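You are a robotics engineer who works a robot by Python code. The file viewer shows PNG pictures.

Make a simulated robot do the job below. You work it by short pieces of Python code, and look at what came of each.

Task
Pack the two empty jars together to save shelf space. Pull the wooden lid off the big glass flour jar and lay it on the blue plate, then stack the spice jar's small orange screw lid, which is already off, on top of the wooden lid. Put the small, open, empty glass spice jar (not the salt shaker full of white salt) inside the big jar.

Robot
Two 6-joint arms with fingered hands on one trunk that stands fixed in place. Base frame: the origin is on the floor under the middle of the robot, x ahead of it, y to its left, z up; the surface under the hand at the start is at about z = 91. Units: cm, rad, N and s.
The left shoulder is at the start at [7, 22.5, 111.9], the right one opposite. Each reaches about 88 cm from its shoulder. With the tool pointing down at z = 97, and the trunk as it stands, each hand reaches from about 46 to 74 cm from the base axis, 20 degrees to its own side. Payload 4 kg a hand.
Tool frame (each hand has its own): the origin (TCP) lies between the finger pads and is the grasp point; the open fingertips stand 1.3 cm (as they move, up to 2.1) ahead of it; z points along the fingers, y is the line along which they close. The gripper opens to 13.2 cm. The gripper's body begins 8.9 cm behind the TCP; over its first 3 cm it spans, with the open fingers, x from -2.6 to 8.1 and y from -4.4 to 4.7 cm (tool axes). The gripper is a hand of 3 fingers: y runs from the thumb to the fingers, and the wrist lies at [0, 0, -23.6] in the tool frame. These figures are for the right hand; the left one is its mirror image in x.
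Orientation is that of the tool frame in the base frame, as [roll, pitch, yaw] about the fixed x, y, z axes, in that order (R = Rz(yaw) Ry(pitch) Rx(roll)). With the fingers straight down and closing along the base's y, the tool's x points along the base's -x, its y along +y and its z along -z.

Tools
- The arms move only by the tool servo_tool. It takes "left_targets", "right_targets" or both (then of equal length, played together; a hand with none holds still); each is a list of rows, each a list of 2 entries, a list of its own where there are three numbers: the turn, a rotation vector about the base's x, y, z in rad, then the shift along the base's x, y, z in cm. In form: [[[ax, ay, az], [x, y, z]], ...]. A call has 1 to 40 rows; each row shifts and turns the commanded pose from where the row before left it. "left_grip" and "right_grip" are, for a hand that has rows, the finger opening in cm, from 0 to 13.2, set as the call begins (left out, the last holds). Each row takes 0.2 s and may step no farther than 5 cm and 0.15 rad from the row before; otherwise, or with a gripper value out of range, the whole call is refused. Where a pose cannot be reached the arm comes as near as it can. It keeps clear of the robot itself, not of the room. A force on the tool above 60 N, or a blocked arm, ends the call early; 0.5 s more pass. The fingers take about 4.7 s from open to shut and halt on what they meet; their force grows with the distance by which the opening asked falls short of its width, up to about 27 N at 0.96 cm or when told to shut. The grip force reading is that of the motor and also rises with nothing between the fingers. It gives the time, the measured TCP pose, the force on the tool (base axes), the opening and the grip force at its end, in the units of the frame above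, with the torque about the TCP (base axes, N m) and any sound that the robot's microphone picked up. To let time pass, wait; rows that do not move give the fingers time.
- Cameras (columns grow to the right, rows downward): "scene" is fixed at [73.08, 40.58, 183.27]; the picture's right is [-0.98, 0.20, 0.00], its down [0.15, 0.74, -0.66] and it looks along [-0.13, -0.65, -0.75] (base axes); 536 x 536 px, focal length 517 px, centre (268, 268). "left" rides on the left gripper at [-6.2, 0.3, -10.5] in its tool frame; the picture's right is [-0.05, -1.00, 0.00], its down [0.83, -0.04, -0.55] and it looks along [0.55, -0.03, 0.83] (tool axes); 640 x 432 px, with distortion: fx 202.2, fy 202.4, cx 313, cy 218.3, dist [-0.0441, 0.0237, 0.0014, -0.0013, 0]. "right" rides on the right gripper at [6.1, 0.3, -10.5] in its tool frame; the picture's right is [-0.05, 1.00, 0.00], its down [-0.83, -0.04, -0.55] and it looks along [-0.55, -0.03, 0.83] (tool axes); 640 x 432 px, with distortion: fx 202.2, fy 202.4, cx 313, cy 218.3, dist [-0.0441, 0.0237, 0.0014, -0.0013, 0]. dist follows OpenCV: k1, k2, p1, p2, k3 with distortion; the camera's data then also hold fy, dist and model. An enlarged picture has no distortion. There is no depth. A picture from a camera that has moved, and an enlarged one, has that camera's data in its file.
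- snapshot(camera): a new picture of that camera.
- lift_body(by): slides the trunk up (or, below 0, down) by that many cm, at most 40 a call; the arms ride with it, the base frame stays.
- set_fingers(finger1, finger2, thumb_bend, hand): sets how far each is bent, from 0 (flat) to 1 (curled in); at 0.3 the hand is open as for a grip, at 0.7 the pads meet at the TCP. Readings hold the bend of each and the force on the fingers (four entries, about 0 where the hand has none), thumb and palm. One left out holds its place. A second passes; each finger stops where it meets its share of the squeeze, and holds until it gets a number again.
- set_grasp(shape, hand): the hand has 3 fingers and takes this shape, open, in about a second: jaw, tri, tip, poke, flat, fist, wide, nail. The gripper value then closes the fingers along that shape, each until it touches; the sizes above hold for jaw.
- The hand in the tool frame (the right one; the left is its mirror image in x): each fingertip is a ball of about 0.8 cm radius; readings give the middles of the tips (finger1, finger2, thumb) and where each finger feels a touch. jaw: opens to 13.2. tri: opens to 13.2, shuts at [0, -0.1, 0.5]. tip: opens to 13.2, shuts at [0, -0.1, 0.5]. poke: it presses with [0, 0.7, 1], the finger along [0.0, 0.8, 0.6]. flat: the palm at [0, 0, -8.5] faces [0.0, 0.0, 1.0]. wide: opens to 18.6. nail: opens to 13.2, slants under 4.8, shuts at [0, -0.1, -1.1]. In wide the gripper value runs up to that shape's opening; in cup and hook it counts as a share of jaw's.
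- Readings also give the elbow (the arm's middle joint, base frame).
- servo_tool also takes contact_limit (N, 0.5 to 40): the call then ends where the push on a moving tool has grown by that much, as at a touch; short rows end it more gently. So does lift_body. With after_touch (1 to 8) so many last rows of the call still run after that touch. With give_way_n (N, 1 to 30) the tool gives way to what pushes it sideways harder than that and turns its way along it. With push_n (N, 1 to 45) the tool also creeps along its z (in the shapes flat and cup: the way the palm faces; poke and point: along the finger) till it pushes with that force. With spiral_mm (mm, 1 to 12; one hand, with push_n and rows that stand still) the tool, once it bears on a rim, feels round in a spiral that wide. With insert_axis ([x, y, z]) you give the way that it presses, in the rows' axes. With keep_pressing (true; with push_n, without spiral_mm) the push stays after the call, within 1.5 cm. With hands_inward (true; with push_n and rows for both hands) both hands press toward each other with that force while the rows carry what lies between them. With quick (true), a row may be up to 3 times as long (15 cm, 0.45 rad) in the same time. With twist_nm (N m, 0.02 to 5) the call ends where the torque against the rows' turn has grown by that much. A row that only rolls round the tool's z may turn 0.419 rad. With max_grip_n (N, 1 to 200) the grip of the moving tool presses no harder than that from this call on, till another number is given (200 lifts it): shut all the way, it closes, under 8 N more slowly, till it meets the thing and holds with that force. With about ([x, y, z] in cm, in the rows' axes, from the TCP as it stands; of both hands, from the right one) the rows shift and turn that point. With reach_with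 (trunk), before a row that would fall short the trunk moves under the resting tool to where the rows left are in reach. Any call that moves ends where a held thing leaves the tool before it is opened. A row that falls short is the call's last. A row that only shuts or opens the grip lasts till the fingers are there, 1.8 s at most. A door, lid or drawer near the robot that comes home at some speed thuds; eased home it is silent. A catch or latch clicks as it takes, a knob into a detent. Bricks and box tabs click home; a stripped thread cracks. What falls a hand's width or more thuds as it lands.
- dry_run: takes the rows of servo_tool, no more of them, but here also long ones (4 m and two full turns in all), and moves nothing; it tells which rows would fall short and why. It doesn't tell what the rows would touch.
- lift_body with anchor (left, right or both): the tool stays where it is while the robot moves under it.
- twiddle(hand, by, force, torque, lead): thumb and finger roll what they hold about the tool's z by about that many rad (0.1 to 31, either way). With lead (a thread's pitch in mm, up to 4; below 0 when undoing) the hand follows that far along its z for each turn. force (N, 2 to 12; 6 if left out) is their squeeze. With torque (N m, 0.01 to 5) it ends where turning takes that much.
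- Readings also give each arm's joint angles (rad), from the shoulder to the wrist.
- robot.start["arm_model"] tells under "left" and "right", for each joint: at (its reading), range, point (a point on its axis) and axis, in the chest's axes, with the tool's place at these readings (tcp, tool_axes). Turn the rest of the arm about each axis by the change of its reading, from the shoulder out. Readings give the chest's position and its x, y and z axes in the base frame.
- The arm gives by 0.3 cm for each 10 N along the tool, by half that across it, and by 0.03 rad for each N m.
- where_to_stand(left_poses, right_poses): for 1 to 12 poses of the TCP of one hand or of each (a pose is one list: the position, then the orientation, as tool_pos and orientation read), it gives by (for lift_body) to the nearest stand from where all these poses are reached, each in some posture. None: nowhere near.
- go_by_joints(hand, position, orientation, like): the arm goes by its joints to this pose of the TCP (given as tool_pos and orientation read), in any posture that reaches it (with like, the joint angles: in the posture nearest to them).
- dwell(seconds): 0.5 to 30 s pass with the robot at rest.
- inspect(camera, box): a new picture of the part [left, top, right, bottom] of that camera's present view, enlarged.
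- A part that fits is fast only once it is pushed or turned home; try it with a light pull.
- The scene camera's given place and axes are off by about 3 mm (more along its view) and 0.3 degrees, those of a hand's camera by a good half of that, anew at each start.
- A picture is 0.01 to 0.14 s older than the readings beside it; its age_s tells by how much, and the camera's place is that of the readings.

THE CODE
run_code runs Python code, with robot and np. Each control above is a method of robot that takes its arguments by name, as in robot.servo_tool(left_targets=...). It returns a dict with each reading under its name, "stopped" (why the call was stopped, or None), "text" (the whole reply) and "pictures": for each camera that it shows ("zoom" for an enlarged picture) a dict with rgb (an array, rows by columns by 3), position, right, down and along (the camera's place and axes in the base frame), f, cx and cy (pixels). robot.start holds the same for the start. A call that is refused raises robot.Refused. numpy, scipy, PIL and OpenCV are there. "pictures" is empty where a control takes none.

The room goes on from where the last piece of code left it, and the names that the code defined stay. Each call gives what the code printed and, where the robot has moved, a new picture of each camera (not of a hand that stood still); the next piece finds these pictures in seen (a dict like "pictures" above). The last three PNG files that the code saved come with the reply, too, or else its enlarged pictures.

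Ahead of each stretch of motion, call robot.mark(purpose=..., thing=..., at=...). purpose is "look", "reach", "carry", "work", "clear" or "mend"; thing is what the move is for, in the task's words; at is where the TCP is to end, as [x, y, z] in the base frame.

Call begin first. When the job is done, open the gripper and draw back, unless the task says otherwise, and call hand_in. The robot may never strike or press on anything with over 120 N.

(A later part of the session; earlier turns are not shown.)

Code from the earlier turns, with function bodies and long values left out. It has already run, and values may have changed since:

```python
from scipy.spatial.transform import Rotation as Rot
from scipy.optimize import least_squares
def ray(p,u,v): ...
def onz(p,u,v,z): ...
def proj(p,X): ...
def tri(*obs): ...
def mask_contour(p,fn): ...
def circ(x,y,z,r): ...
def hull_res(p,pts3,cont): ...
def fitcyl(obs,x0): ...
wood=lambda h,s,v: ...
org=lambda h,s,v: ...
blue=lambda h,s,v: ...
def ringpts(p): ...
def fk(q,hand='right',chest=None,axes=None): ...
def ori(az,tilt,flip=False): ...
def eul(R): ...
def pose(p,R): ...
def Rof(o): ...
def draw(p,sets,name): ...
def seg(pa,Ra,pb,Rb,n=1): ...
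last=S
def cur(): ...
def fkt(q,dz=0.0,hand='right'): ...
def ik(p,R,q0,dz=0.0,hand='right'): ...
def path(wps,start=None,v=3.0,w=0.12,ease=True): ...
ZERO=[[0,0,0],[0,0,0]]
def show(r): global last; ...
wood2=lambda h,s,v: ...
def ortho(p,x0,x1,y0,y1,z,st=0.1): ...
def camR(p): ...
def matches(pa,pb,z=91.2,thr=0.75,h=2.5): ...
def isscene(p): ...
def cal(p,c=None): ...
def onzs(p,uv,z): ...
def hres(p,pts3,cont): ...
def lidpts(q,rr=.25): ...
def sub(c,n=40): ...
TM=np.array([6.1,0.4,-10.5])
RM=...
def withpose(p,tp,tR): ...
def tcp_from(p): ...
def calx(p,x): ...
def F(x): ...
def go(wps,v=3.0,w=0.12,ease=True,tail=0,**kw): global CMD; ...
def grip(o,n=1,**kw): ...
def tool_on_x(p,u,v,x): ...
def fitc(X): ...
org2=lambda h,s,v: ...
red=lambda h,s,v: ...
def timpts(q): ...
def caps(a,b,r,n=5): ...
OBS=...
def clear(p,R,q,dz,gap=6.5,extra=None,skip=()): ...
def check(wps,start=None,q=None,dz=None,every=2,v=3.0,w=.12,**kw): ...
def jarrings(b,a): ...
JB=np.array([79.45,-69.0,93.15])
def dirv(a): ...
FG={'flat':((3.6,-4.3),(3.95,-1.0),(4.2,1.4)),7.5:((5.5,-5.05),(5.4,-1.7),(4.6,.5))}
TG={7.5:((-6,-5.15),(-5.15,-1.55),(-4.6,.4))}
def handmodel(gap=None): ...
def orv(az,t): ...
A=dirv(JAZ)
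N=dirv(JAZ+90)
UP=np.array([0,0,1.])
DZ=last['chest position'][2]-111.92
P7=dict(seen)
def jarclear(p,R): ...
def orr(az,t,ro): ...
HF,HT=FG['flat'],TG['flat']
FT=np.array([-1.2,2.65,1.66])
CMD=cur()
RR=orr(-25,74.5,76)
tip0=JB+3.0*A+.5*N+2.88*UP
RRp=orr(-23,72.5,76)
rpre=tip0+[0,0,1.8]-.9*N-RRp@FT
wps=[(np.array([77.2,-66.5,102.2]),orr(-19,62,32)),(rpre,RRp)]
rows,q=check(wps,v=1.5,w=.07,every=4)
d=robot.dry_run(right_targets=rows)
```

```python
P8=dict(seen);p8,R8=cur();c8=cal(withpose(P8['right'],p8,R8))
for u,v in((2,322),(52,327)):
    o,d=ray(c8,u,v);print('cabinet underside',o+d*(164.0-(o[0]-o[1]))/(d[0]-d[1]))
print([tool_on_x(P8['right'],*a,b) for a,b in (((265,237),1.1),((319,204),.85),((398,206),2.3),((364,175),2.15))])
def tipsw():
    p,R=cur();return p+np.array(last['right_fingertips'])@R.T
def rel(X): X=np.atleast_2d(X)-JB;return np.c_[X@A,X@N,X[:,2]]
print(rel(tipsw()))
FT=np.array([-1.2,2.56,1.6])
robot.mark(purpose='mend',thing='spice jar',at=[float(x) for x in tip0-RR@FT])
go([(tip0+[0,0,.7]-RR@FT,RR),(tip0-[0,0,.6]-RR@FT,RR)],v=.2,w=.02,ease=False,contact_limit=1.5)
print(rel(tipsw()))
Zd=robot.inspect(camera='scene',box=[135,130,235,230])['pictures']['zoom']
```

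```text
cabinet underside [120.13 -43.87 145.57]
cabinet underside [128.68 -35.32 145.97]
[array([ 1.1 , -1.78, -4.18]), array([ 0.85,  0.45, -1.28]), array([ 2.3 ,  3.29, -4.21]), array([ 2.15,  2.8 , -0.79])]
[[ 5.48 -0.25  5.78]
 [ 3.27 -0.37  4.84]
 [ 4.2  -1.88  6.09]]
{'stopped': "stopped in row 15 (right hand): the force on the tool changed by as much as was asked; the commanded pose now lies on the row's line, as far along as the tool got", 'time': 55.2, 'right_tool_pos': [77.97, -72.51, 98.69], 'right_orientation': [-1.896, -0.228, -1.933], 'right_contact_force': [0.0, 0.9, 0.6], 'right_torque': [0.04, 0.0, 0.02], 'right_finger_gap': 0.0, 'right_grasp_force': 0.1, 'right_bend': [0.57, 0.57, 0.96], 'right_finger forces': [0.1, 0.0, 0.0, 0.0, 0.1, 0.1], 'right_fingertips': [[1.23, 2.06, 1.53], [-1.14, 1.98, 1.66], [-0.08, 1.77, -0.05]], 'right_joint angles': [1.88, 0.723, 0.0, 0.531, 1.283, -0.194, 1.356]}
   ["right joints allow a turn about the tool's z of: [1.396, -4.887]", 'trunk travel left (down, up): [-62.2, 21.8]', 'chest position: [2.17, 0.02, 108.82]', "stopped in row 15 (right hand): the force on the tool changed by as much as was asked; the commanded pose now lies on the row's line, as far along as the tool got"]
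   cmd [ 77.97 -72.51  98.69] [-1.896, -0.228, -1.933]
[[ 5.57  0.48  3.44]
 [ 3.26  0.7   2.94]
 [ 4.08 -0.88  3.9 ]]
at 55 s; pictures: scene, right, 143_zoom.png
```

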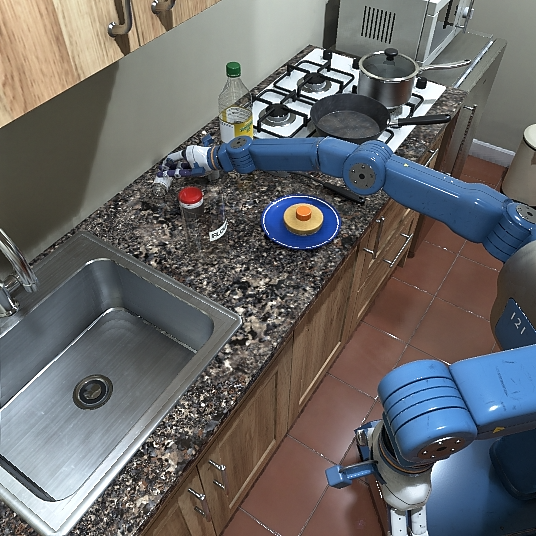

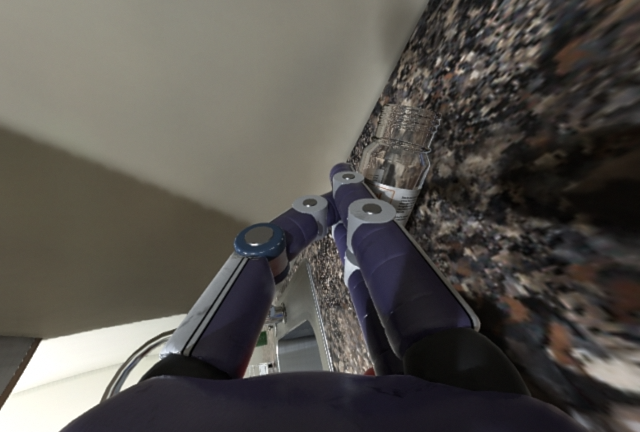

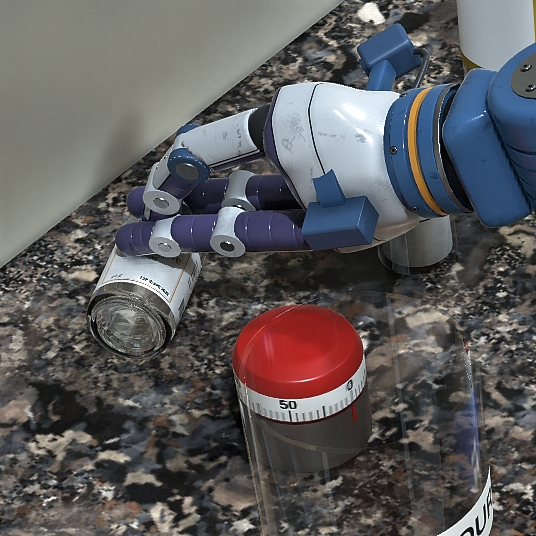

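```python
p9,R9=cur()
Ze=robot.inspect(camera='right',box=[290,85,480,255])['pictures']['zoom']
pt=(p9+tcp_from(Ze)[0]+fkt(last['right_joint angles'],DZ)[0])/3;print(p9,tcp_from(Ze)[0],fkt(last['right_joint angles'],DZ)[0])
ce=cal(withpose(Ze,pt,R9))
JB=JB+.37*N
sets=list(zip(jarrings(JB,A),((0,255,255),(0,255,0),(255,0,0))))+[(pt+np.array(last['right_fingertips'])@R9.T,(255,255,0))]
Zf=robot.inspect(camera='scene',box=[145,145,205,205])['pictures']['zoom']
draw(ce,sets,'a.png');draw(cal(Zf),sets,'b.png')
print(clear(pt,R9,last['right_joint angles'],DZ))
```

```text
[ 77.97 -72.51  98.69] [ 78.06 -72.45  98.84] [ 78.08 -72.41  98.7 ]
{'big': 9.7, 'timer': 1.6, 'salt': 2.2, 'bottle': 6.4, 'stack': 8.4, 'plate': 9.2, 'cab': 31.2}
at 55 s; pictures: a.png, b.png
```

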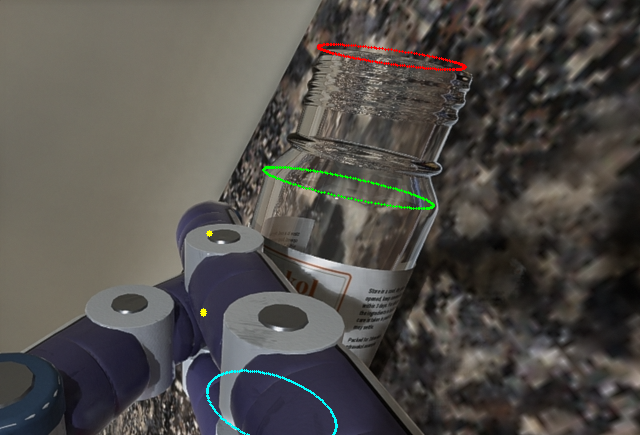

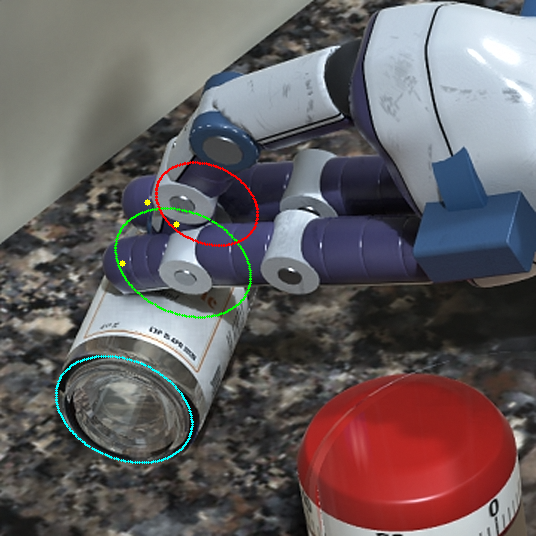

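```python
p,R=CMD
go([(p+[0,0,-.22]-.08*N,R)],v=.12,ease=False,tail=3)
print(rel(tipsw()))
Zf=robot.inspect(camera='scene',box=[145,145,205,205])['pictures']['zoom']
```

```text
{'stopped': None, 'time': 56.9, 'right_tool_pos': [78.03, -72.48, 98.6], 'right_orientation': [-1.894, -0.226, -1.933], 'right_contact_force': [0.1, 0.9, 1.9], 'right_mean force': [0.47, 0.22, 1.71], 'right_torque': [0.0, -0.09, 0.02], 'right_finger_gap': 0.0, 'right_grasp_force': 0.1, 'right_bend': [0.57, 0.57, 0.92], 'right_finger forces': [0.0, 0.0, 0.0, 0.0, 0.0, 0.0], 'right_fingertips': [[1.23, 2.06, 1.53], [-1.21, 1.86, 1.59], [-0.08, 1.77, -0.05]], 'right_joint angles': [1.876, 0.723, 0.0, 0.532, 1.311, -0.194, 1.33]}
   ['right hand out of reach, approached as far as the arm can: row 5 (row 5: the arm is stretched; short by 0.5 cm and 0.0 rad)', "right joints allow a turn about the tool's z of: [1.571, -4.887]", 'trunk travel left (down, up): [-62.2, 21.8]', 'chest position: [2.13, 0.06, 108.82]']
   cmd [ 77.89 -72.48  98.47] [-1.896, -0.228, -1.933]
[[ 5.52  0.16  3.35]
 [ 3.11  0.36  2.97]
 [ 4.03 -1.2   3.81]]
at 57 s; pictures: scene, 148_zoom.png
```

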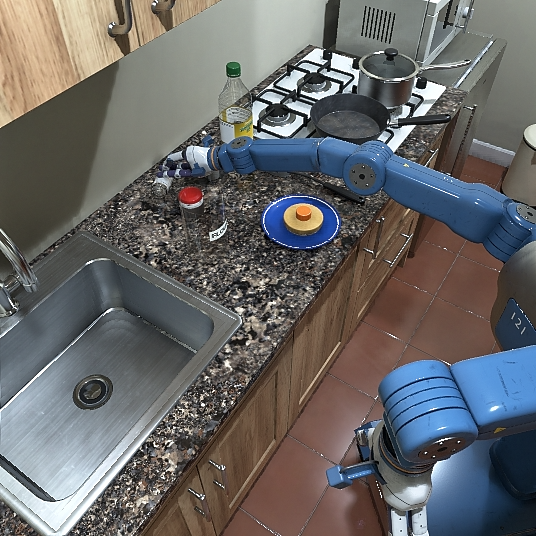

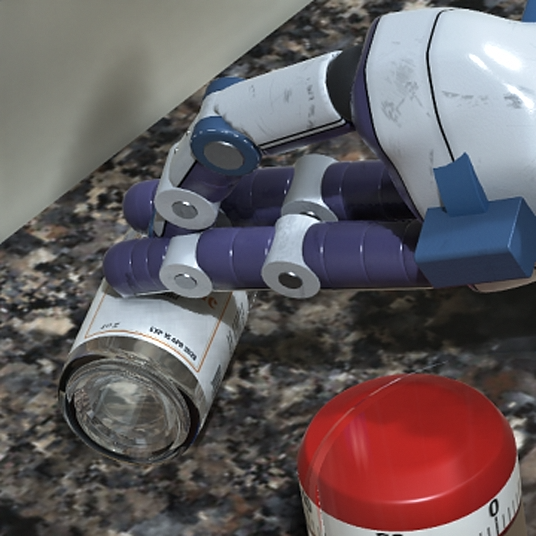

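```python
p,R=CMD;FT=np.array([-1.2,2.0,1.6]);t0=p+R@FT
def pitch(R,deg): return Rot.from_rotvec(-A*np.radians(deg)).as_matrix()@R
print(np.degrees(np.arccos(-R[2,2])),np.degrees(np.arccos(-pitch(R,5)[2,2])))
wps=[]
for d,h,a in((.7,-.08,1),(1.8,-.13,3),(2.9,-.25,5),(3.8,.1,6.5),(4.3,.9,7.5)):
    Rk=pitch(R,a);wps.append((t0-d*N+h*UP-Rk@FT,Rk))
rows,q=check(wps,v=.8,w=.05,every=1)
go(wps,v=.8,w=.05,tail=2)
print(rel(tipsw()))
Zf=robot.inspect(camera='scene',box=[145,140,220,215])['pictures']['zoom']
Ze=robot.inspect(camera='right',box=[290,85,500,255])['pictures']['zoom']
```

```text
71.866434677854 66.89575559504961
[ 77.74 -72.43  98.45] [ 1.9   0.73  0.    0.57  1.34 -0.19  1.28] 0.0 {'timer': 1.4, 'salt': 2.1}
[ 77.37 -72.3   98.41] [ 1.94  0.74  0.    0.62  1.36 -0.17  1.23] 0.0 {'timer': 1.6, 'salt': 2.1}
[ 76.78 -72.1   98.39] [ 1.99  0.75  0.    0.68  1.33 -0.16  1.22] 0.0 {'timer': 1.9, 'salt': 2.0}
[ 76.1  -71.86  98.36] [ 2.04  0.77  0.    0.74  1.23 -0.13  1.28] 0.0 {'timer': 2.4, 'salt': 2.0}
[ 75.41 -71.63  98.29] [ 2.09  0.78  0.    0.79  1.09 -0.11  1.38] 0.0 {'timer': 2.7, 'salt': 2.1}
[ 74.77 -71.41  98.51] [ 2.14  0.79  0.    0.83  0.87 -0.1   1.57] 0.0 {'timer': 2.7, 'salt': 2.3}
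[ 74.36 -71.27  98.95] [ 2.17  0.8   0.    0.86  0.59 -0.09  1.82] 0.0 {'timer': 2.8, 'salt': 2.4}
[ 74.2  -71.21  99.31] [ 2.19  0.8   0.    0.87  0.43 -0.1   1.97] 0.0 {'timer': 2.9, 'salt': 2.5}
[ 74.16 -71.2   99.46] [ 2.2   0.8   0.    0.87  0.37 -0.1   2.03] 0.0 {'timer': 3.0, 'salt': 2.5}
{'stopped': None, 'time': 60.4, 'right_tool_pos': [74.07, -70.87, 99.62], 'right_orientation': [-2.003, -0.236, -1.911], 'right_contact_force': [-0.9, -0.2, -0.1], 'right_mean force': [0.25, 0.04, 0.07], 'right_torque': [0.02, 0.0, 0.02], 'right_finger_gap': 0.0, 'right_grasp_force': 0.0, 'right_bend': [0.57, 0.57, 0.87], 'right_finger forces': [0.0, 0.0, 0.0, 0.0, 0.0, 0.0], 'right_fingertips': [[1.23, 2.06, 1.53], [-1.14, 1.94, 1.63], [0.0, 1.77, 0.0]], 'right_joint angles': [2.217, 0.81, 0.0, 0.916, 0.848, -0.051, 1.531]}
   ["right joints allow a turn about the tool's z of: [1.396, -4.712]", 'trunk travel left (down, up): [-62.2, 21.8]', 'chest position: [2.16, 0.03, 108.82]']
   cmd [ 74.16 -71.2   99.46] [-2.03, -0.23, -1.902]
[[ 5.31 -4.34  4.32]
 [ 2.99 -4.18  3.83]
 [ 3.89 -5.59  4.91]]
at 60 s; pictures: scene, right, 151_zoom.png, 152_zoom.png
```

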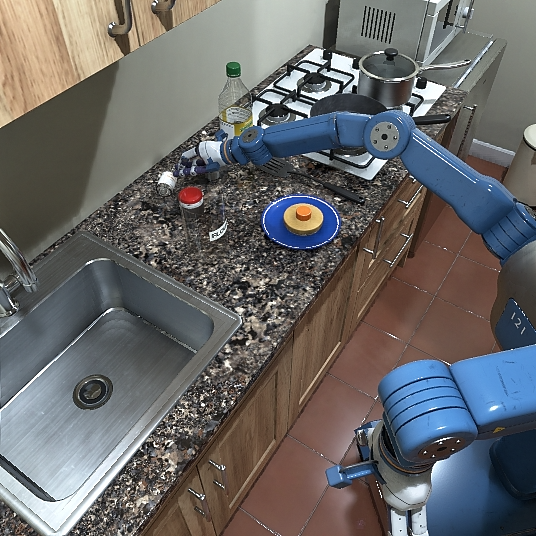

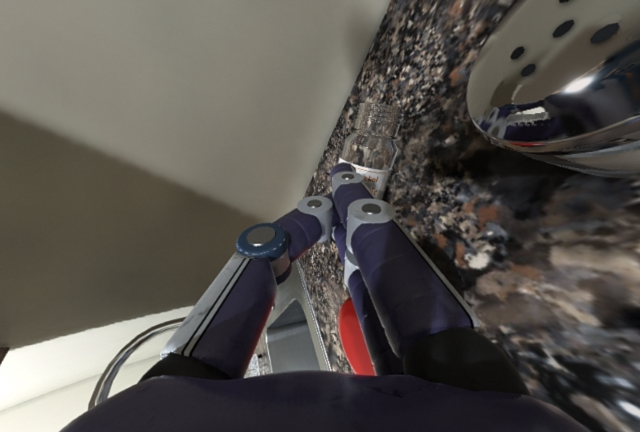

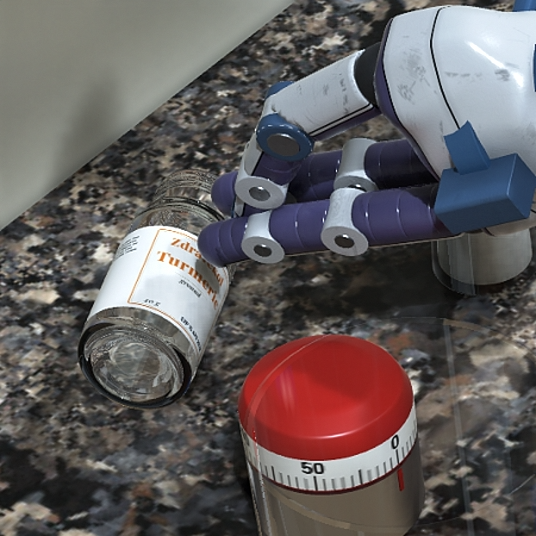

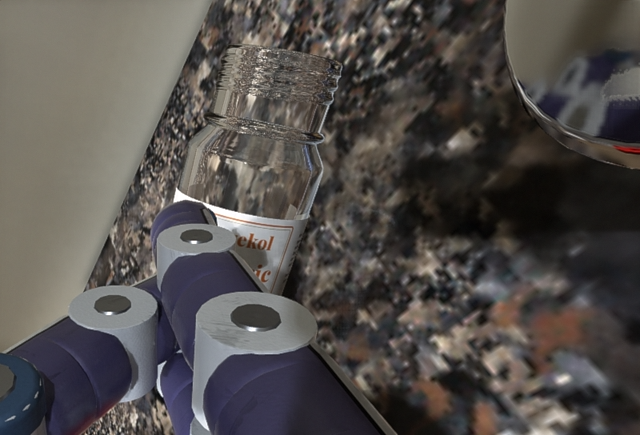

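```python
def handcam(Z):
    p,R=cur();pt=(p+tcp_from(Z)[0]+fkt(last['right_joint angles'],DZ)[0])/3
    return cal(withpose(Z,pt,R))
ce=handcam(Ze)
b=onz(cal(Zf),134,362,93.15);m=onz(ce,286,56,93.15);print(b,m,np.linalg.norm(m-b),np.degrees(np.arctan2(*(m-b)[1::-1])),rel([b,m]))
JB0=JB.copy();JB=JB+rel([b,m])[:,1].mean()*N
sets=list(zip(jarrings(JB,A),((0,255,255),(0,255,0),(255,0,0))))
draw(ce,sets+[(circ(64.7,-75,98,1.5),(255,255,0))],'a.png');draw(cal(Zf),sets+[(circ(64.7,-75,91.05,1.9),(255,255,0))],'b.png')
_hm=handmodel
def handmodel(gap=None):
    s=[]
    for x,G in((1.2,HF),(-1.2,HF),(0,HT)):
        b=[x,3.6 if x else -3.4,-9.1];k,d,t=[[x,*a] for a in G]
        s+=caps(b,k,1.1)+caps(k,d,1.0)+caps(d,t,.85)
    for z in np.arange(-15,-8.8,1.0):
        for y in np.linspace(-4.3,4.3,7):
            for x in(-2.3,0,2.3): s.append(np.r_[x,y,z,.5])
    for z in(-11,-13,-15):
        for y in(-2,0,2): s.append(np.r_[-4.4,y,z,.5])
    for a in(-.7,.7):
        for b in(-.7,.7):
            for c in(-.4,-1.5,-2.6): s.append(np.r_[TM+RM@[a,b,c],.55])
    s+=caps([3,0,-12],[6.5,.3,-12],.9)+caps([0,0,-15],[0,0,-21],3.3)
    return np.array(s)
HF,HT=FG['open'],TG['open']
for th0 in(18,24):
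 for ro in(70,85):
  for az in(-22,-17):
    for t in(78,81,84):
        R=orr(az,t,ro);tip=JB+3*A+2.95*(np.sin(np.radians(th0))*N+np.cos(np.radians(th0))*UP);p=tip-R@[-1.2,7.4,.5]
        q,e=ik(p,R,[1.9,.7,0,.6,1.3,-.25,1.0],DZ);c=clear(p,R,q,DZ)
        if q[3]>.58: print(th0,ro,az,t,q,{k:v for k,v in c.items() if v<4},round(jarclear(p,R),2))
FG[6]=((5.33,-4.97),(4.89,-1.65),(3.8,.5));TG[6]=((-5.69,-4.96),(-4.51,-1.56),(-3.88,.4));HF,HT=FG[6],TG[6]
for n in(-5,-6,-7,-8):
    for t in range(36,56,1):
        R=orv(-19,t);ft=JB0+n*N+4.8*A-2.7*N-1.0*UP;p=ft-R@[0,3.3,.5]
        q,e=ik(p,R,[1.9,.7,0,.6,.8,-.5,2.0],DZ)
        if q[3]>.6: print('grasp',n,t,q,{k:v for k,v in clear(p,R,q,DZ).items() if v<5});break
```

```text
[ 78.48 -69.03  93.15] [ 75.43 -77.91  93.15] 9.382270249932855 -108.9678363888487 [[ 0.35 -1.28  0.  ]
 [ 9.73 -1.27  0.  ]]
18 70 -22 81 [ 1.94  0.72  0.    0.6   1.94 -0.27  0.56] {'timer': 2.7} -0.0
18 70 -22 84 [ 1.96  0.73  0.    0.66  2.19 -0.34  0.29] {'timer': 2.2, 'salt': 3.9} -0.0
24 70 -22 84 [ 1.93  0.72  0.    0.63  2.16 -0.33  0.34] {'timer': 2.2, 'salt': 3.9} 0.0
grasp -5 53 [ 2.04  0.81  0.    0.63  0.28 -0.45  2.38] {'timer': 3.7, 'salt': 1.1, 'bottle': 3.1}
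grasp -6 50 [ 2.07  0.81  0.    0.64  0.17 -0.5   2.47] {'timer': 3.8, 'salt': 1.5, 'bottle': 3.1}
grasp -7 47 [ 2.09  0.81  0.    0.64  0.08 -0.55  2.54] {'timer': 3.8, 'salt': 1.5, 'bottle': 3.0}
grasp -8 44 [ 2.1   0.81  0.    0.64  0.01 -0.61  2.6 ] {'timer': 3.9, 'salt': 1.6, 'bottle': 3.0}
at 60 s; pictures: a.png, b.png
```

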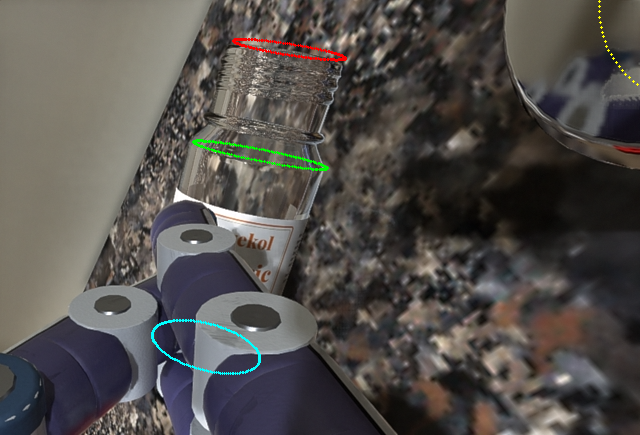

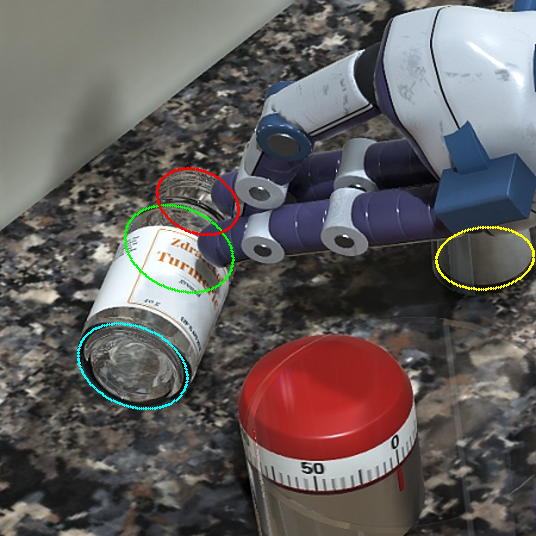

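```python
FG['flat']=((2.6,-4.1),(2.25,-.75),(2.0,1.6));TG['flat']=((-1.9,-4.2),(.1,-1.25),(1.77,0));HF,HT=FG['flat'],TG['flat']
OBS['salt']=(64.9,-75.0,2.1,99.4)
FT=np.array([-1.17,1.97,1.62])
def stroke(th0,th1,az=-23,ro=78,s=3.2,rad=2.86,dt=13):
    th0,th1=np.radians([th0,th1])
    arc=lambda a:JB+s*A-2.9*(th0-a)*N+rad*(np.sin(a)*N+np.cos(a)*UP)
    for t in np.arange(40,80,.5):
        R=orr(az,t,ro);q,e=ik(arc(th0)+.2*N-R@FT,R,[1.9,.7,0,.6,1.0,-.3,1.5],DZ)
        if q[3]>.6: break
    print('tilt',t,'jar clearance at touch',jarclear(arc(th0)-R@FT,R))
    pts=[(JB+s*A-.3*N+4.0*UP,t-1),(arc(th0)+.2*N+.6*UP,t)]
    pts+=[(arc(a),t-dt*k) for k,a in zip(np.linspace(0,.85,5),np.linspace(th0,th1,5))]
    pts+=[(arc(th1)-.9*N+.9*UP,t-dt)]
    return [(x-orr(az,tt,ro)@FT,orr(az,tt,ro)) for x,tt in pts]
def dostroke(w_):
    global CMD
    r1,_=path(w_[:3],start=CMD,v=1.3,w=.06);r2,_=path(w_[3:],start=w_[2],v=1.2,w=.06)
    rows=r1+[ZERO]+r2+[ZERO]*2;d=robot.dry_run(right_targets=rows);print(len(rows),d['text'])
    if 'every row' in d['text']:
        robot.mark(purpose='mend',thing='spice jar',at=[float(x) for x in w_[-1][0]])
        r=show(robot.servo_tool(right_targets=rows));CMD=w_[-1] if not r['stopped'] else cur()
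d=robot.dry_run(right_targets=[ZERO]);print(d['text'],CMD[0]+np.array(last['right_fingertips'])@CMD[1].T,tipsw())
w2=stroke(15,-28);rows,q=check(w2,v=1.3,w=.06,every=2)
```

```text
every row is in reach
right fingertips at the last pose, as now bent (base frame): [[74.1, -72.8, 97.4], [74.9, -70.6, 96.8], [73.3, -71.1, 97.9]] [[ 74.01 -73.02  97.29]
 [ 74.9  -70.87  96.81]
 [ 73.3  -71.28  97.92]] [[ 73.97 -72.73  97.47]
 [ 74.88 -70.59  96.98]
 [ 73.25 -70.98  98.06]]
tilt 72.5 jar clearance at touch -0.12416945830149284
[ 74.29 -71.25  99.52] [ 2.19  0.8   0.    0.87  0.55 -0.1   1.85] 0.0 {'timer': 3.0, 'salt': 2.3}
[ 75.38 -71.68  99.71] [ 2.12  0.8   0.    0.81  1.39 -0.15  1.08] 0.0 {'timer': 3.1, 'salt': 1.7}
[ 77.31 -72.36  98.87] [ 1.94  0.75  0.    0.61  1.44 -0.23  1.17] 0.0 {'timer': 2.0, 'salt': 1.5}
[ 75.4  -71.72  98.62] [ 2.08  0.79  0.    0.76  1.03 -0.17  1.47] 0.0 {'timer': 2.9, 'salt': 1.6, 'bottle': 4.9}
[ 73.37 -71.04  98.43] [ 2.2   0.82  0.    0.85  0.24 -0.19  2.16] 0.0 {'timer': 3.0, 'salt': 2.0, 'bottle': 4.7}
[ 72.81 -70.85  99.27] [ 2.24  0.83  0.    0.87  0.03 -0.22  2.35] 0.0 {'timer': 3.2, 'salt': 2.0, 'bottle': 4.6}
at 60 s; pictures: scene
```

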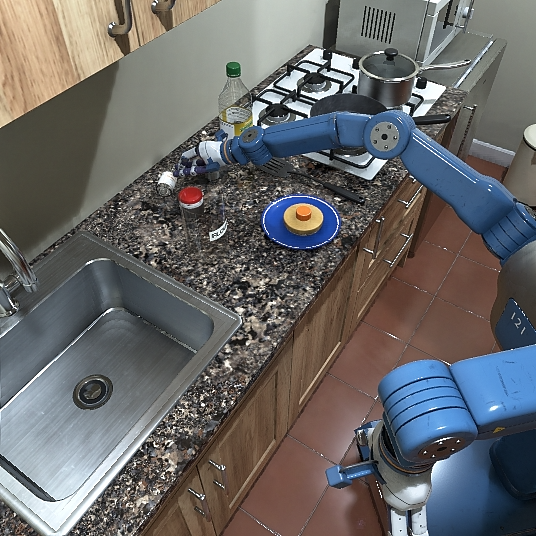

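```python
import re
def sync():
    global CMD
    t=robot.dry_run(right_targets=[ZERO])['text'];X=np.array(eval(t[t.index('[['):]))
    dlt=(X-(CMD[0]+np.array(last['right_fingertips'])@CMD[1].T)).mean(0);CMD=(CMD[0]+dlt,CMD[1]);print('sync',dlt)
def tippose(x,q0):
    def f(y):
        q=q0.copy();q[[0,1,3]]=y;p,R,_,_=fkt(q,DZ);return p+R@FT-x
    y=least_squares(f,q0[[0,1,3]]).x;q=q0.copy();q[[0,1,3]]=y;p,R,_,_=fkt(q,DZ);return p,Rot.from_matrix(R).as_matrix()
def stroke(th0,th1,az=-25,ro=78,s=3.0,rad=2.86):
    th0,th1=np.radians([th0,th1])
    arc=lambda a:JB+s*A-2.9*(th0-a)*N+rad*(np.sin(a)*N+np.cos(a)*UP)
    for t in np.arange(40,80,.5):
        R=orr(az,t,ro);q,e=ik(arc(th0)+.15*N-R@FT,R,[1.9,.7,0,.6,1.0,-.3,1.5],DZ)
        if q[3]>.6 and e<.01: break
    print('tilt',t,q,'jar clearance at touch',jarclear(arc(th0)-R@FT,R))
    pts=[JB+s*A-.5*N+4.0*UP,arc(th0)+.15*N+.6*UP]+[arc(a) for a in np.linspace(th0,th1,5)]+[arc(th1)-.9*N+.9*UP]
    return [tippose(x,q) for x in pts]
sync()
w2=stroke(13,-28);rows,q=check(w2,v=1.3,w=.06,every=2)
mc=min(min(clear(p,R,ik(p,R,q,DZ)[0],DZ).values()) for p,R in w2);print(mc)
if mc>=1.0:
    dostroke(w2)
    Zf=robot.inspect(camera='scene',box=[145,140,220,215])['pictures']['zoom']
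    Ze=robot.inspect(camera='right',box=[290,65,530,255])['pictures']['zoom']
```

```text
sync [0.03 0.23 0.03]
tilt 69.5 [ 1.94  0.74  0.    0.6   1.11 -0.18  1.52] jar clearance at touch -0.12199986061842816
[ 74.26 -71.03  99.52] [ 2.2   0.8   0.    0.88  0.45 -0.09  1.96] 0.0 {'timer': 2.8, 'salt': 2.5}
[ 74.84 -71.44  99.63] [ 2.15  0.8   0.    0.83  0.95 -0.12  1.55] 0.0 {'timer': 2.9, 'salt': 2.2}
[ 76.77 -72.08  99.55] [ 2.01  0.76  0.    0.66  1.1  -0.18  1.53] 0.0 {'timer': 2.4, 'salt': 2.0}
[ 76.69 -72.02  98.55] [ 1.99  0.75  0.    0.66  1.1  -0.18  1.52] 0.0 {'timer': 2.2, 'salt': 2.0}
[ 74.8  -71.68  98.44] [ 2.11  0.81  0.    0.8   1.1  -0.18  1.52] 0.0 {'timer': 2.7, 'salt': 1.8, 'bottle': 4.5}
[ 72.93 -71.31  98.17] [ 2.21  0.88  0.    0.91  1.11 -0.18  1.51] 0.0 {'timer': 2.9, 'salt': 1.8, 'bottle': 3.7}
[ 72.33 -71.21  98.87] [ 2.26  0.9   0.    0.95  1.11 -0.18  1.52] 0.0 {'timer': 3.0, 'salt': 2.0, 'bottle': 3.5}
1.5
19 every row is in reach
right fingertips at the last pose, as now bent (base frame): [[72.6, -72.3, 96.3], [73.5, -70.1, 96.6], [71.7, -70.8, 97.2]]
{'stopped': None, 'time': 65.3, 'right_tool_pos': [72.29, -71.22, 98.76], 'right_orientation': [-1.949, 0.107, -1.954], 'right_contact_force': [-0.4, -0.4, 0.2], 'right_mean force': [0.05, -0.08, 0.03], 'right_torque': [-0.02, -0.01, -0.02], 'right_finger_gap': 0.0, 'right_grasp_force': 0.0, 'right_bend': [0.57, 0.57, 0.88], 'right_finger forces': [0.1, 0.0, 0.0, 0.0, 0.0, 0.0], 'right_fingertips': [[1.23, 2.06, 1.53], [-1.14, 1.94, 1.63], [0.0, 1.77, 0.0]], 'right_joint angles': [2.278, 0.913, 0.0, 0.986, 1.377, -0.164, 1.223]}
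   ["right joints allow a turn about the tool's z of: [1.745, -4.363]", 'trunk travel left (down, up): [-62.2, 21.8]', 'chest position: [2.15, 0.02, 108.82]']
at 65 s; pictures: scene, right, 159_zoom.png, 160_zoom.png
```

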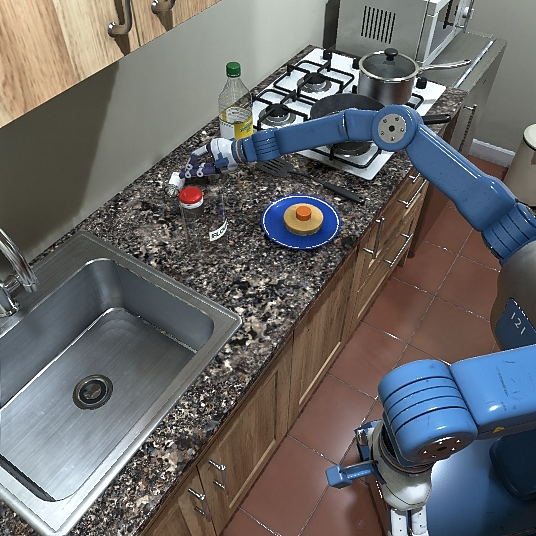

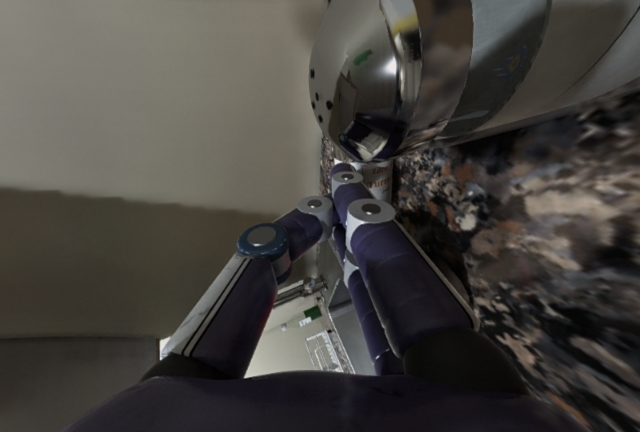

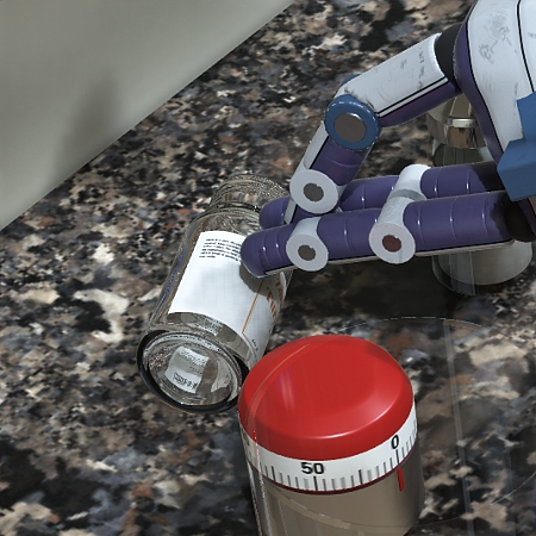

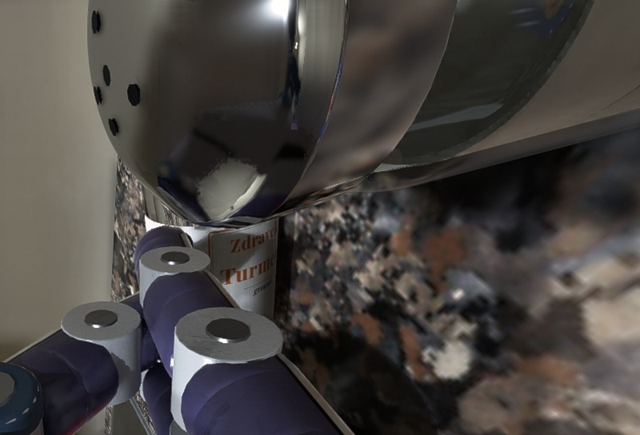

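```python
P10=dict(seen);c10=handcam(P10['right']);print('camera',c10['position'])
b=onz(cal(Zf),194,367,93.15);m=onz(cal(Zf),252,174,94.35);print(b,m,rel([b,m]))
# salt: vertical edge ray of the body, and top
for u,v in((400,152),(520,120),(638,90),(372,163),(308,80),(420,70)):
    o,d=ray(c10,u,v);h=d[:2]/np.linalg.norm(d[:2]);w_=np.array([64.8,-75.0])-o[:2];al=w_@h
    print((u,v),'lateral',round(h[0]*w_[1]-h[1]*w_[0],2),'along',round(al,2),'z',round(o[2]+al*d[2]/np.linalg.norm(d[:2]),2))
for u,v in((2,336),(155,338)):
    o,d=ray(c10,u,v);print('cabinet underside',o+d*(164.0-(o[0]-o[1]))/(d[0]-d[1]))
JB=JB+rel(b)[0,1]*N;print((JB-JB0)@N)
sets=list(zip(jarrings(JB,A),((0,255,255),(0,255,0),(255,0,0))))
ss=[(circ(64.8,-75,z,r),(255,255,0)) for z,r in((91.05,1.95),(97.2,1.55))]
draw(c10,sets+ss,'a.png');draw(cal(Zf),sets+ss,'b.png')
```

```text
camera [ 60.66 -73.42 101.55]
[ 76.31 -68.29  93.15] [ 73.11 -77.77  94.35] [[ 0.35 -2.29  0.  ]
 [10.35 -2.23  1.2 ]]
(400, 152) lateral -1.86 along 4.03 z 98.21
(520, 120) lateral -2.0 along 3.96 z 94.29
(638, 90) lateral -2.29 along 3.8 z 90.32
(372, 163) lateral -1.91 along 4.0 z 99.0
(308, 80) lateral -0.0 along 4.43 z 99.89
(420, 70) lateral -0.21 along 4.43 z 97.1
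cabinet underside [102.04 -61.96 144.44]
cabinet underside [126.35 -37.65 145.07]
-3.565793943214949
at 65 s; pictures: a.png, b.png
```

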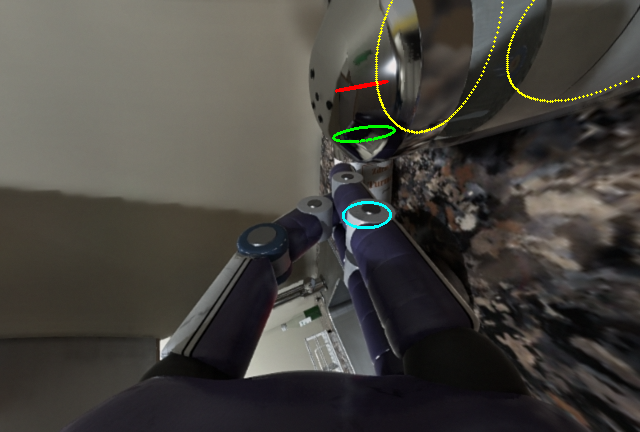

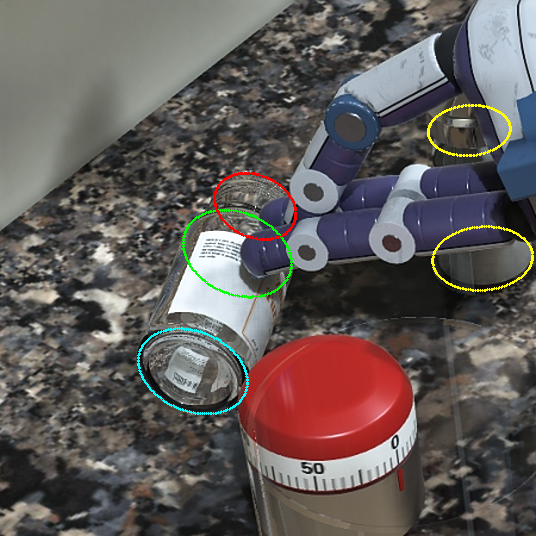

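```python
OBS['salt']=(64.75,-74.8,1.95,100.0)
def stroke(th0,th1,az=-28,ro=76,s=3.0,rad=2.86,dt=8):
    th0,th1=np.radians([th0,th1])
    arc=lambda a:JB+s*A-2.9*(th0-a)*N+rad*(np.sin(a)*N+np.cos(a)*UP)
    for t in np.arange(35,80,.5):
        R=orr(az,t,ro);q,e=ik(arc(th0)+.15*N-R@FT,R,[1.9,.7,0,.6,.3,-.4,2.2],DZ)
        if q[3]>.6 and e<.01: break
    print('tilt',t,q,'jar clearance at touch',jarclear(arc(th0)-R@FT,R))
    pts=[(JB+s*A-.8*N+4.3*UP,t-2),(arc(th0)+.15*N+.6*UP,t)]
    pts+=[(arc(a),t-dt*k) for k,a in zip(np.linspace(0,.85,5),np.linspace(th0,th1,5))]
    pts+=[(arc(th1)-.9*N+1.2*UP,t-dt)]
    return [(x-orr(az,tt,ro)@FT,orr(az,tt,ro)) for x,tt in pts]
sync()
w3=stroke(21,-32);rows,q=check(w3,v=1.3,w=.06,every=1)
```

```text
sync [-0.01  0.02 -0.  ]
tilt 60.0 [ 2.01  0.72  0.    0.61  0.06 -0.27  2.51] jar clearance at touch -0.12132411735895265
[ 72.32 -71.18  98.96] [ 2.27  0.9   0.    0.95  1.03 -0.17  1.58] 0.0 {'timer': 3.0, 'salt': 2.0, 'bottle': 3.5}
[ 72.33 -71.15  99.15] [ 2.27  0.89  0.    0.94  0.83 -0.16  1.76] 0.0 {'timer': 3.1, 'salt': 2.0, 'bottle': 3.7}
[ 72.38 -71.12  99.42] [ 2.28  0.87  0.    0.93  0.5  -0.15  2.05] 0.0 {'timer': 3.2, 'salt': 2.0, 'bottle': 3.9}
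[ 72.49 -71.08  99.68] [ 2.28  0.85  0.    0.91  0.18 -0.17  2.34] 0.0 {'timer': 3.2, 'salt': 2.1, 'bottle': 4.2}
[ 72.67 -71.06  99.89] [ 2.27  0.83  0.    0.89 -0.05 -0.19  2.54] 0.0 {'timer': 3.3, 'salt': 2.1, 'bottle': 4.6}
[ 72.96 -71.03 100.05] [ 2.25  0.81  0.    0.86 -0.2  -0.23  2.67] 0.0 {'timer': 3.4, 'salt': 2.3}
[ 73.56 -71.02 100.16] [ 2.21  0.77  0.    0.81 -0.27 -0.26  2.73] 0.0 {'timer': 3.4, 'salt': 2.7}
[ 74.79 -71.17 100.01] [ 2.13  0.74  0.    0.72 -0.16 -0.27  2.65] 0.0 {'timer': 3.2, 'salt': 3.1}
[ 75.85 -71.56  99.41] [ 2.04  0.72  0.    0.62  0.01 -0.28  2.54] 0.0 {'timer': 2.9, 'salt': 2.6}
[ 75.52 -71.46  98.58] [ 2.05  0.73  0.    0.66  0.   -0.26  2.54] 0.0 {'timer': 2.5, 'salt': 2.6}
[ 74.31 -71.06  98.71] [ 2.14  0.75  0.    0.75 -0.18 -0.26  2.67] 0.0 {'timer': 2.5, 'salt': 2.8}
[ 73.08 -70.65  98.7 ] [ 2.21  0.77  0.    0.84 -0.35 -0.26  2.79] 0.0 {'timer': 2.6, 'salt': 2.7}
[ 71.88 -70.25  98.47] [ 2.27  0.8   0.    0.91 -0.5  -0.28  2.9 ] 0.0 {'timer': 2.7, 'salt': 2.5}
[ 70.83 -69.9   98.51] [ 2.32  0.82  0.    0.96 -0.62 -0.3   2.98] 0.0 {'timer': 2.8, 'salt': 2.5}
[ 70.48 -69.78  99.19] [ 2.35  0.82  0.    0.97 -0.65 -0.33  3.  ] 0.0 {'timer': 2.9, 'salt': 2.4}
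[ 70.39 -69.75  99.5 ] [ 2.36  0.82  0.    0.97 -0.66 -0.34  3.  ] 0.01 {'timer': 2.9, 'salt': 2.4}
at 65 s; pictures: scene
```

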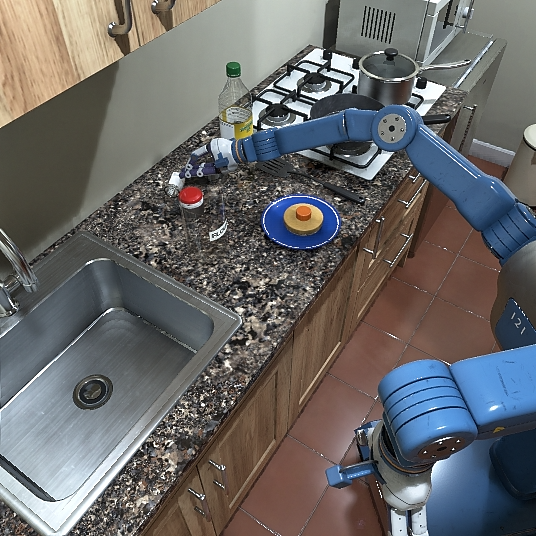

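```python
w3=stroke(20,-32,az=-23,ro=74)
rows,q=check(w3,v=1.3,w=.06,every=3)
Ra=orr(-20,57,78);wa=[(CMD[0]+[0.3,0.3,1.4],Ra)]
r1,_=path(wa+w3[:3],start=CMD,v=1.0,w=.035);r2,_=path(w3[3:],start=w3[2],v=1.3,w=.06)
rows=r1+[ZERO]+r2+[ZERO]*2;d=robot.dry_run(right_targets=rows);print(len(rows),d['text'])
if 'every row' in d['text']:
    robot.mark(purpose='mend',thing='spice jar',at=[float(x) for x in w3[-1][0]])
    r=show(robot.servo_tool(right_targets=rows));CMD=w3[-1] if not r['stopped'] else cur()
    Zf=robot.inspect(camera='scene',box=[150,140,225,215])['pictures']['zoom']
    Ze=robot.inspect(camera='right',box=[280,55,520,245])['pictures']['zoom']
```

```text
tilt 62.0 [ 2.01  0.75  0.    0.61  0.44 -0.29  2.04] jar clearance at touch -0.12334439979525136
[ 72.32 -71.18  98.95] [ 2.27  0.9   0.    0.95  1.04 -0.18  1.57] 0.0 {'timer': 3.0, 'salt': 2.0, 'bottle': 3.5}
[ 72.44 -71.06  99.6 ] [ 2.27  0.87  0.    0.91  0.46 -0.19  2.04] 0.0 {'timer': 3.3, 'salt': 1.8, 'bottle': 3.8}
[ 73.09 -70.97 100.11] [ 2.24  0.82  0.    0.84  0.1  -0.25  2.28] 0.0 {'timer': 3.6, 'salt': 2.0, 'bottle': 4.5}
[ 75.91 -71.54  99.27] [ 2.03  0.75  0.    0.61  0.39 -0.3   2.08] 0.0 {'timer': 3.2, 'salt': 1.6}
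[ 72.97 -70.54  98.69] [ 2.22  0.81  0.    0.85 -0.   -0.25  2.33] 0.0 {'timer': 3.0, 'salt': 2.1}
[ 70.53 -69.71  99.22] [ 2.37  0.86  0.    0.98 -0.41 -0.29  2.65] 0.0 {'timer': 3.0, 'salt': 2.2}
[ 70.44 -69.69  99.52] [ 2.38  0.86  0.    0.98 -0.43 -0.3   2.66] 0.0 {'timer': 3.1, 'salt': 2.2}
30 every row is in reach
right fingertips at the last pose, as now bent (base frame): [[70.1, -71.4, 97.3], [70.7, -69.1, 96.8], [69.3, -69.7, 98.1]]
{'stopped': None, 'time': 71.8, 'right_tool_pos': [70.67, -69.68, 99.49], 'right_orientation': [-2.181, -0.232, -1.805], 'right_contact_force': [0.3, -0.2, 0.1], 'right_mean force': [-0.41, 0.09, -0.13], 'right_torque': [0.0, -0.02, 0.0], 'right_finger_gap': 0.0, 'right_grasp_force': 0.0, 'right_bend': [0.57, 0.57, 0.34], 'right_finger forces': [0.0, 0.1, 0.1, 0.0, 0.0, 0.0], 'right_fingertips': [[1.23, 2.06, 1.53], [-1.14, 1.94, 1.63], [0.05, 1.88, -0.03]], 'right_joint angles': [2.393, 0.874, 0.0, 1.016, -0.445, -0.243, 2.653]}
   ["right joints allow a turn about the tool's z of: [0.349, -5.585]", 'trunk travel left (down, up): [-62.2, 21.8]', 'chest position: [2.16, 0.03, 108.82]']
at 72 s; pictures: scene, right, 166_zoom.png, 167_zoom.png
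```

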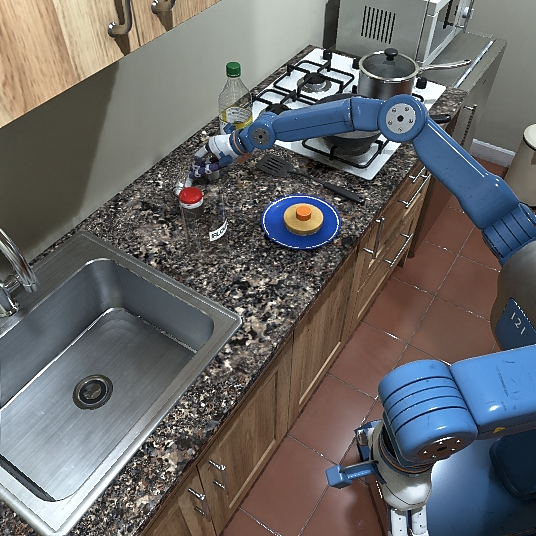

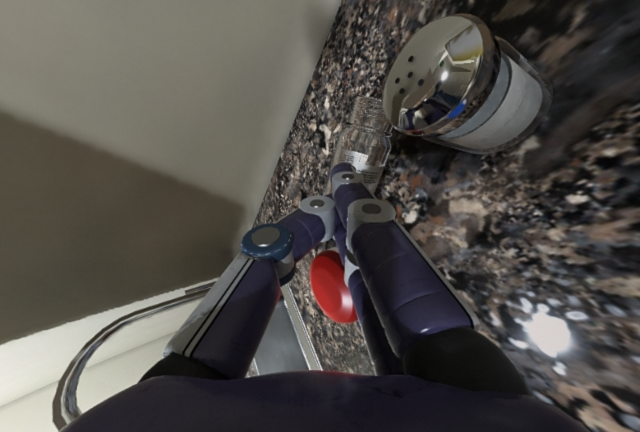

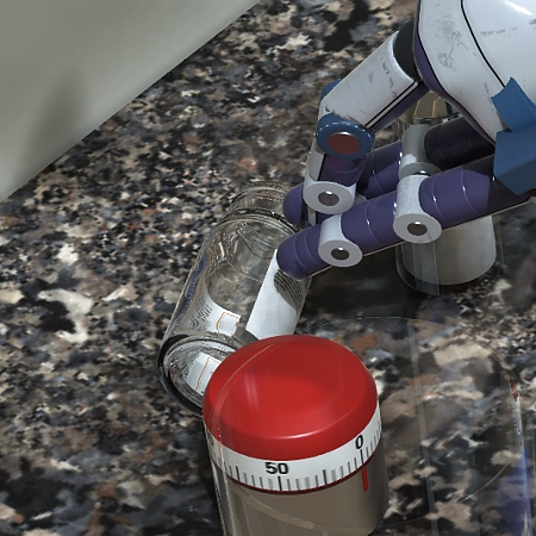

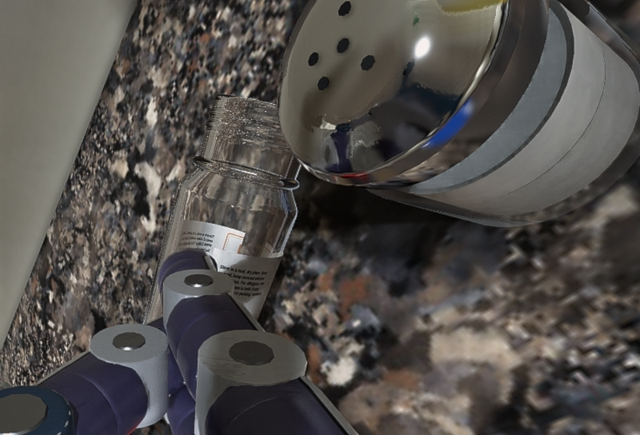

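```python
ce=handcam(Ze)
b=onz(cal(Zf),213,371,93.15);m=onz(ce,246,172,93.15);print(b,m,rel([b,m]))
JB=JB+rel([b,m])[:,1].mean()*N;print((JB-JB0)@N,'salt',rel([64.75,-74.8,93]))
sync()
w4=stroke(27,-24,az=-22,ro=76,dt=9)
rows,q=check(w4,v=1.3,w=.06,every=2)
mc=min(min(clear(p,R,ik(p,R,q,DZ)[0],DZ).values()) for p,R in w4);print(mc)
if mc>=1.2 and -6.0<(JB-JB0)@N<-5.0:
    dostroke(w4)
    Zf=robot.inspect(camera='scene',box=[155,140,230,215])['pictures']['zoom']
    Ze=robot.inspect(camera='right',box=[280,55,520,245])['pictures']['zoom']
```

```text
[ 74.34 -67.65  93.15] [ 71.93 -74.61  93.15] [[ 0.39 -2.07  0.  ]
 [ 7.76 -2.09  0.  ]]
-5.645239953061723 salt [[10.27 -6.74 -0.15]]
sync [ 0.05  0.06 -0.03]
tilt 56.0 [ 2.06  0.76  0.    0.61  0.19 -0.41  2.29] jar clearance at touch -0.12302056362077296
[ 70.73 -69.73  99.65] [ 2.36  0.85  0.    0.95 -0.38 -0.31  2.63] 0.0 {'timer': 3.0, 'salt': 2.2}
[ 72.33 -70.41 100.18] [ 2.24  0.8   0.    0.79 -0.11 -0.39  2.46] 0.0 {'timer': 3.3, 'salt': 2.2, 'bottle': 4.7}
[ 74.44 -71.14  99.24] [ 2.07  0.76  0.    0.61  0.16 -0.42  2.31] 0.0 {'timer': 3.3, 'salt': 2.1}
[ 72.84 -70.59  98.7 ] [ 2.17  0.79  0.    0.73 -0.01 -0.41  2.4 ] 0.0 {'timer': 3.1, 'salt': 2.0, 'bottle': 4.8}
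[ 70.49 -69.79  98.58] [ 2.3   0.83  0.    0.86 -0.26 -0.44  2.57] 0.0 {'timer': 3.1, 'salt': 2.1, 'bottle': 4.7}
[ 69.22 -69.36  99.38] [ 2.37  0.84  0.    0.9  -0.39 -0.48  2.66] 0.0 {'timer': 3.2, 'salt': 2.1, 'bottle': 4.8}
[ 69.14 -69.33  99.67] [ 2.37  0.84  0.    0.91 -0.4  -0.49  2.66] 0.0 {'timer': 3.2, 'salt': 2.1, 'bottle': 4.8}
1.8
18 every row is in reach
right fingertips at the last pose, as now bent (base frame): [[68.5, -71.0, 97.4], [69.1, -68.7, 97.0], [67.7, -69.3, 98.3]]
{'stopped': None, 'time': 75.9, 'right_tool_pos': [68.97, -69.42, 99.77], 'right_orientation': [-2.304, -0.187, -1.789], 'right_contact_force': [0.2, -0.1, 0.6], 'right_mean force': [-0.11, 0.3, -0.25], 'right_torque': [0.01, 0.03, -0.02], 'right_finger_gap': 0.0, 'right_grasp_force': 0.1, 'right_bend': [0.55, 0.58, 0.29], 'right_finger forces': [0.0, 0.0, 0.0, 0.1, 0.1, 0.0], 'right_fingertips': [[1.21, 2.35, 1.59], [-1.28, 2.17, 1.5], [0.06, 2.41, -0.12]], 'right_joint angles': [2.41, 0.86, 0.0, 0.956, -0.457, -0.438, 2.688]}
   ["right joints allow a turn about the tool's z of: [0.349, -5.585]", 'trunk travel left (down, up): [-62.2, 21.8]', 'chest position: [2.15, 0.03, 108.82]']
at 76 s; pictures: scene, right, 172_zoom.png, 173_zoom.png
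```

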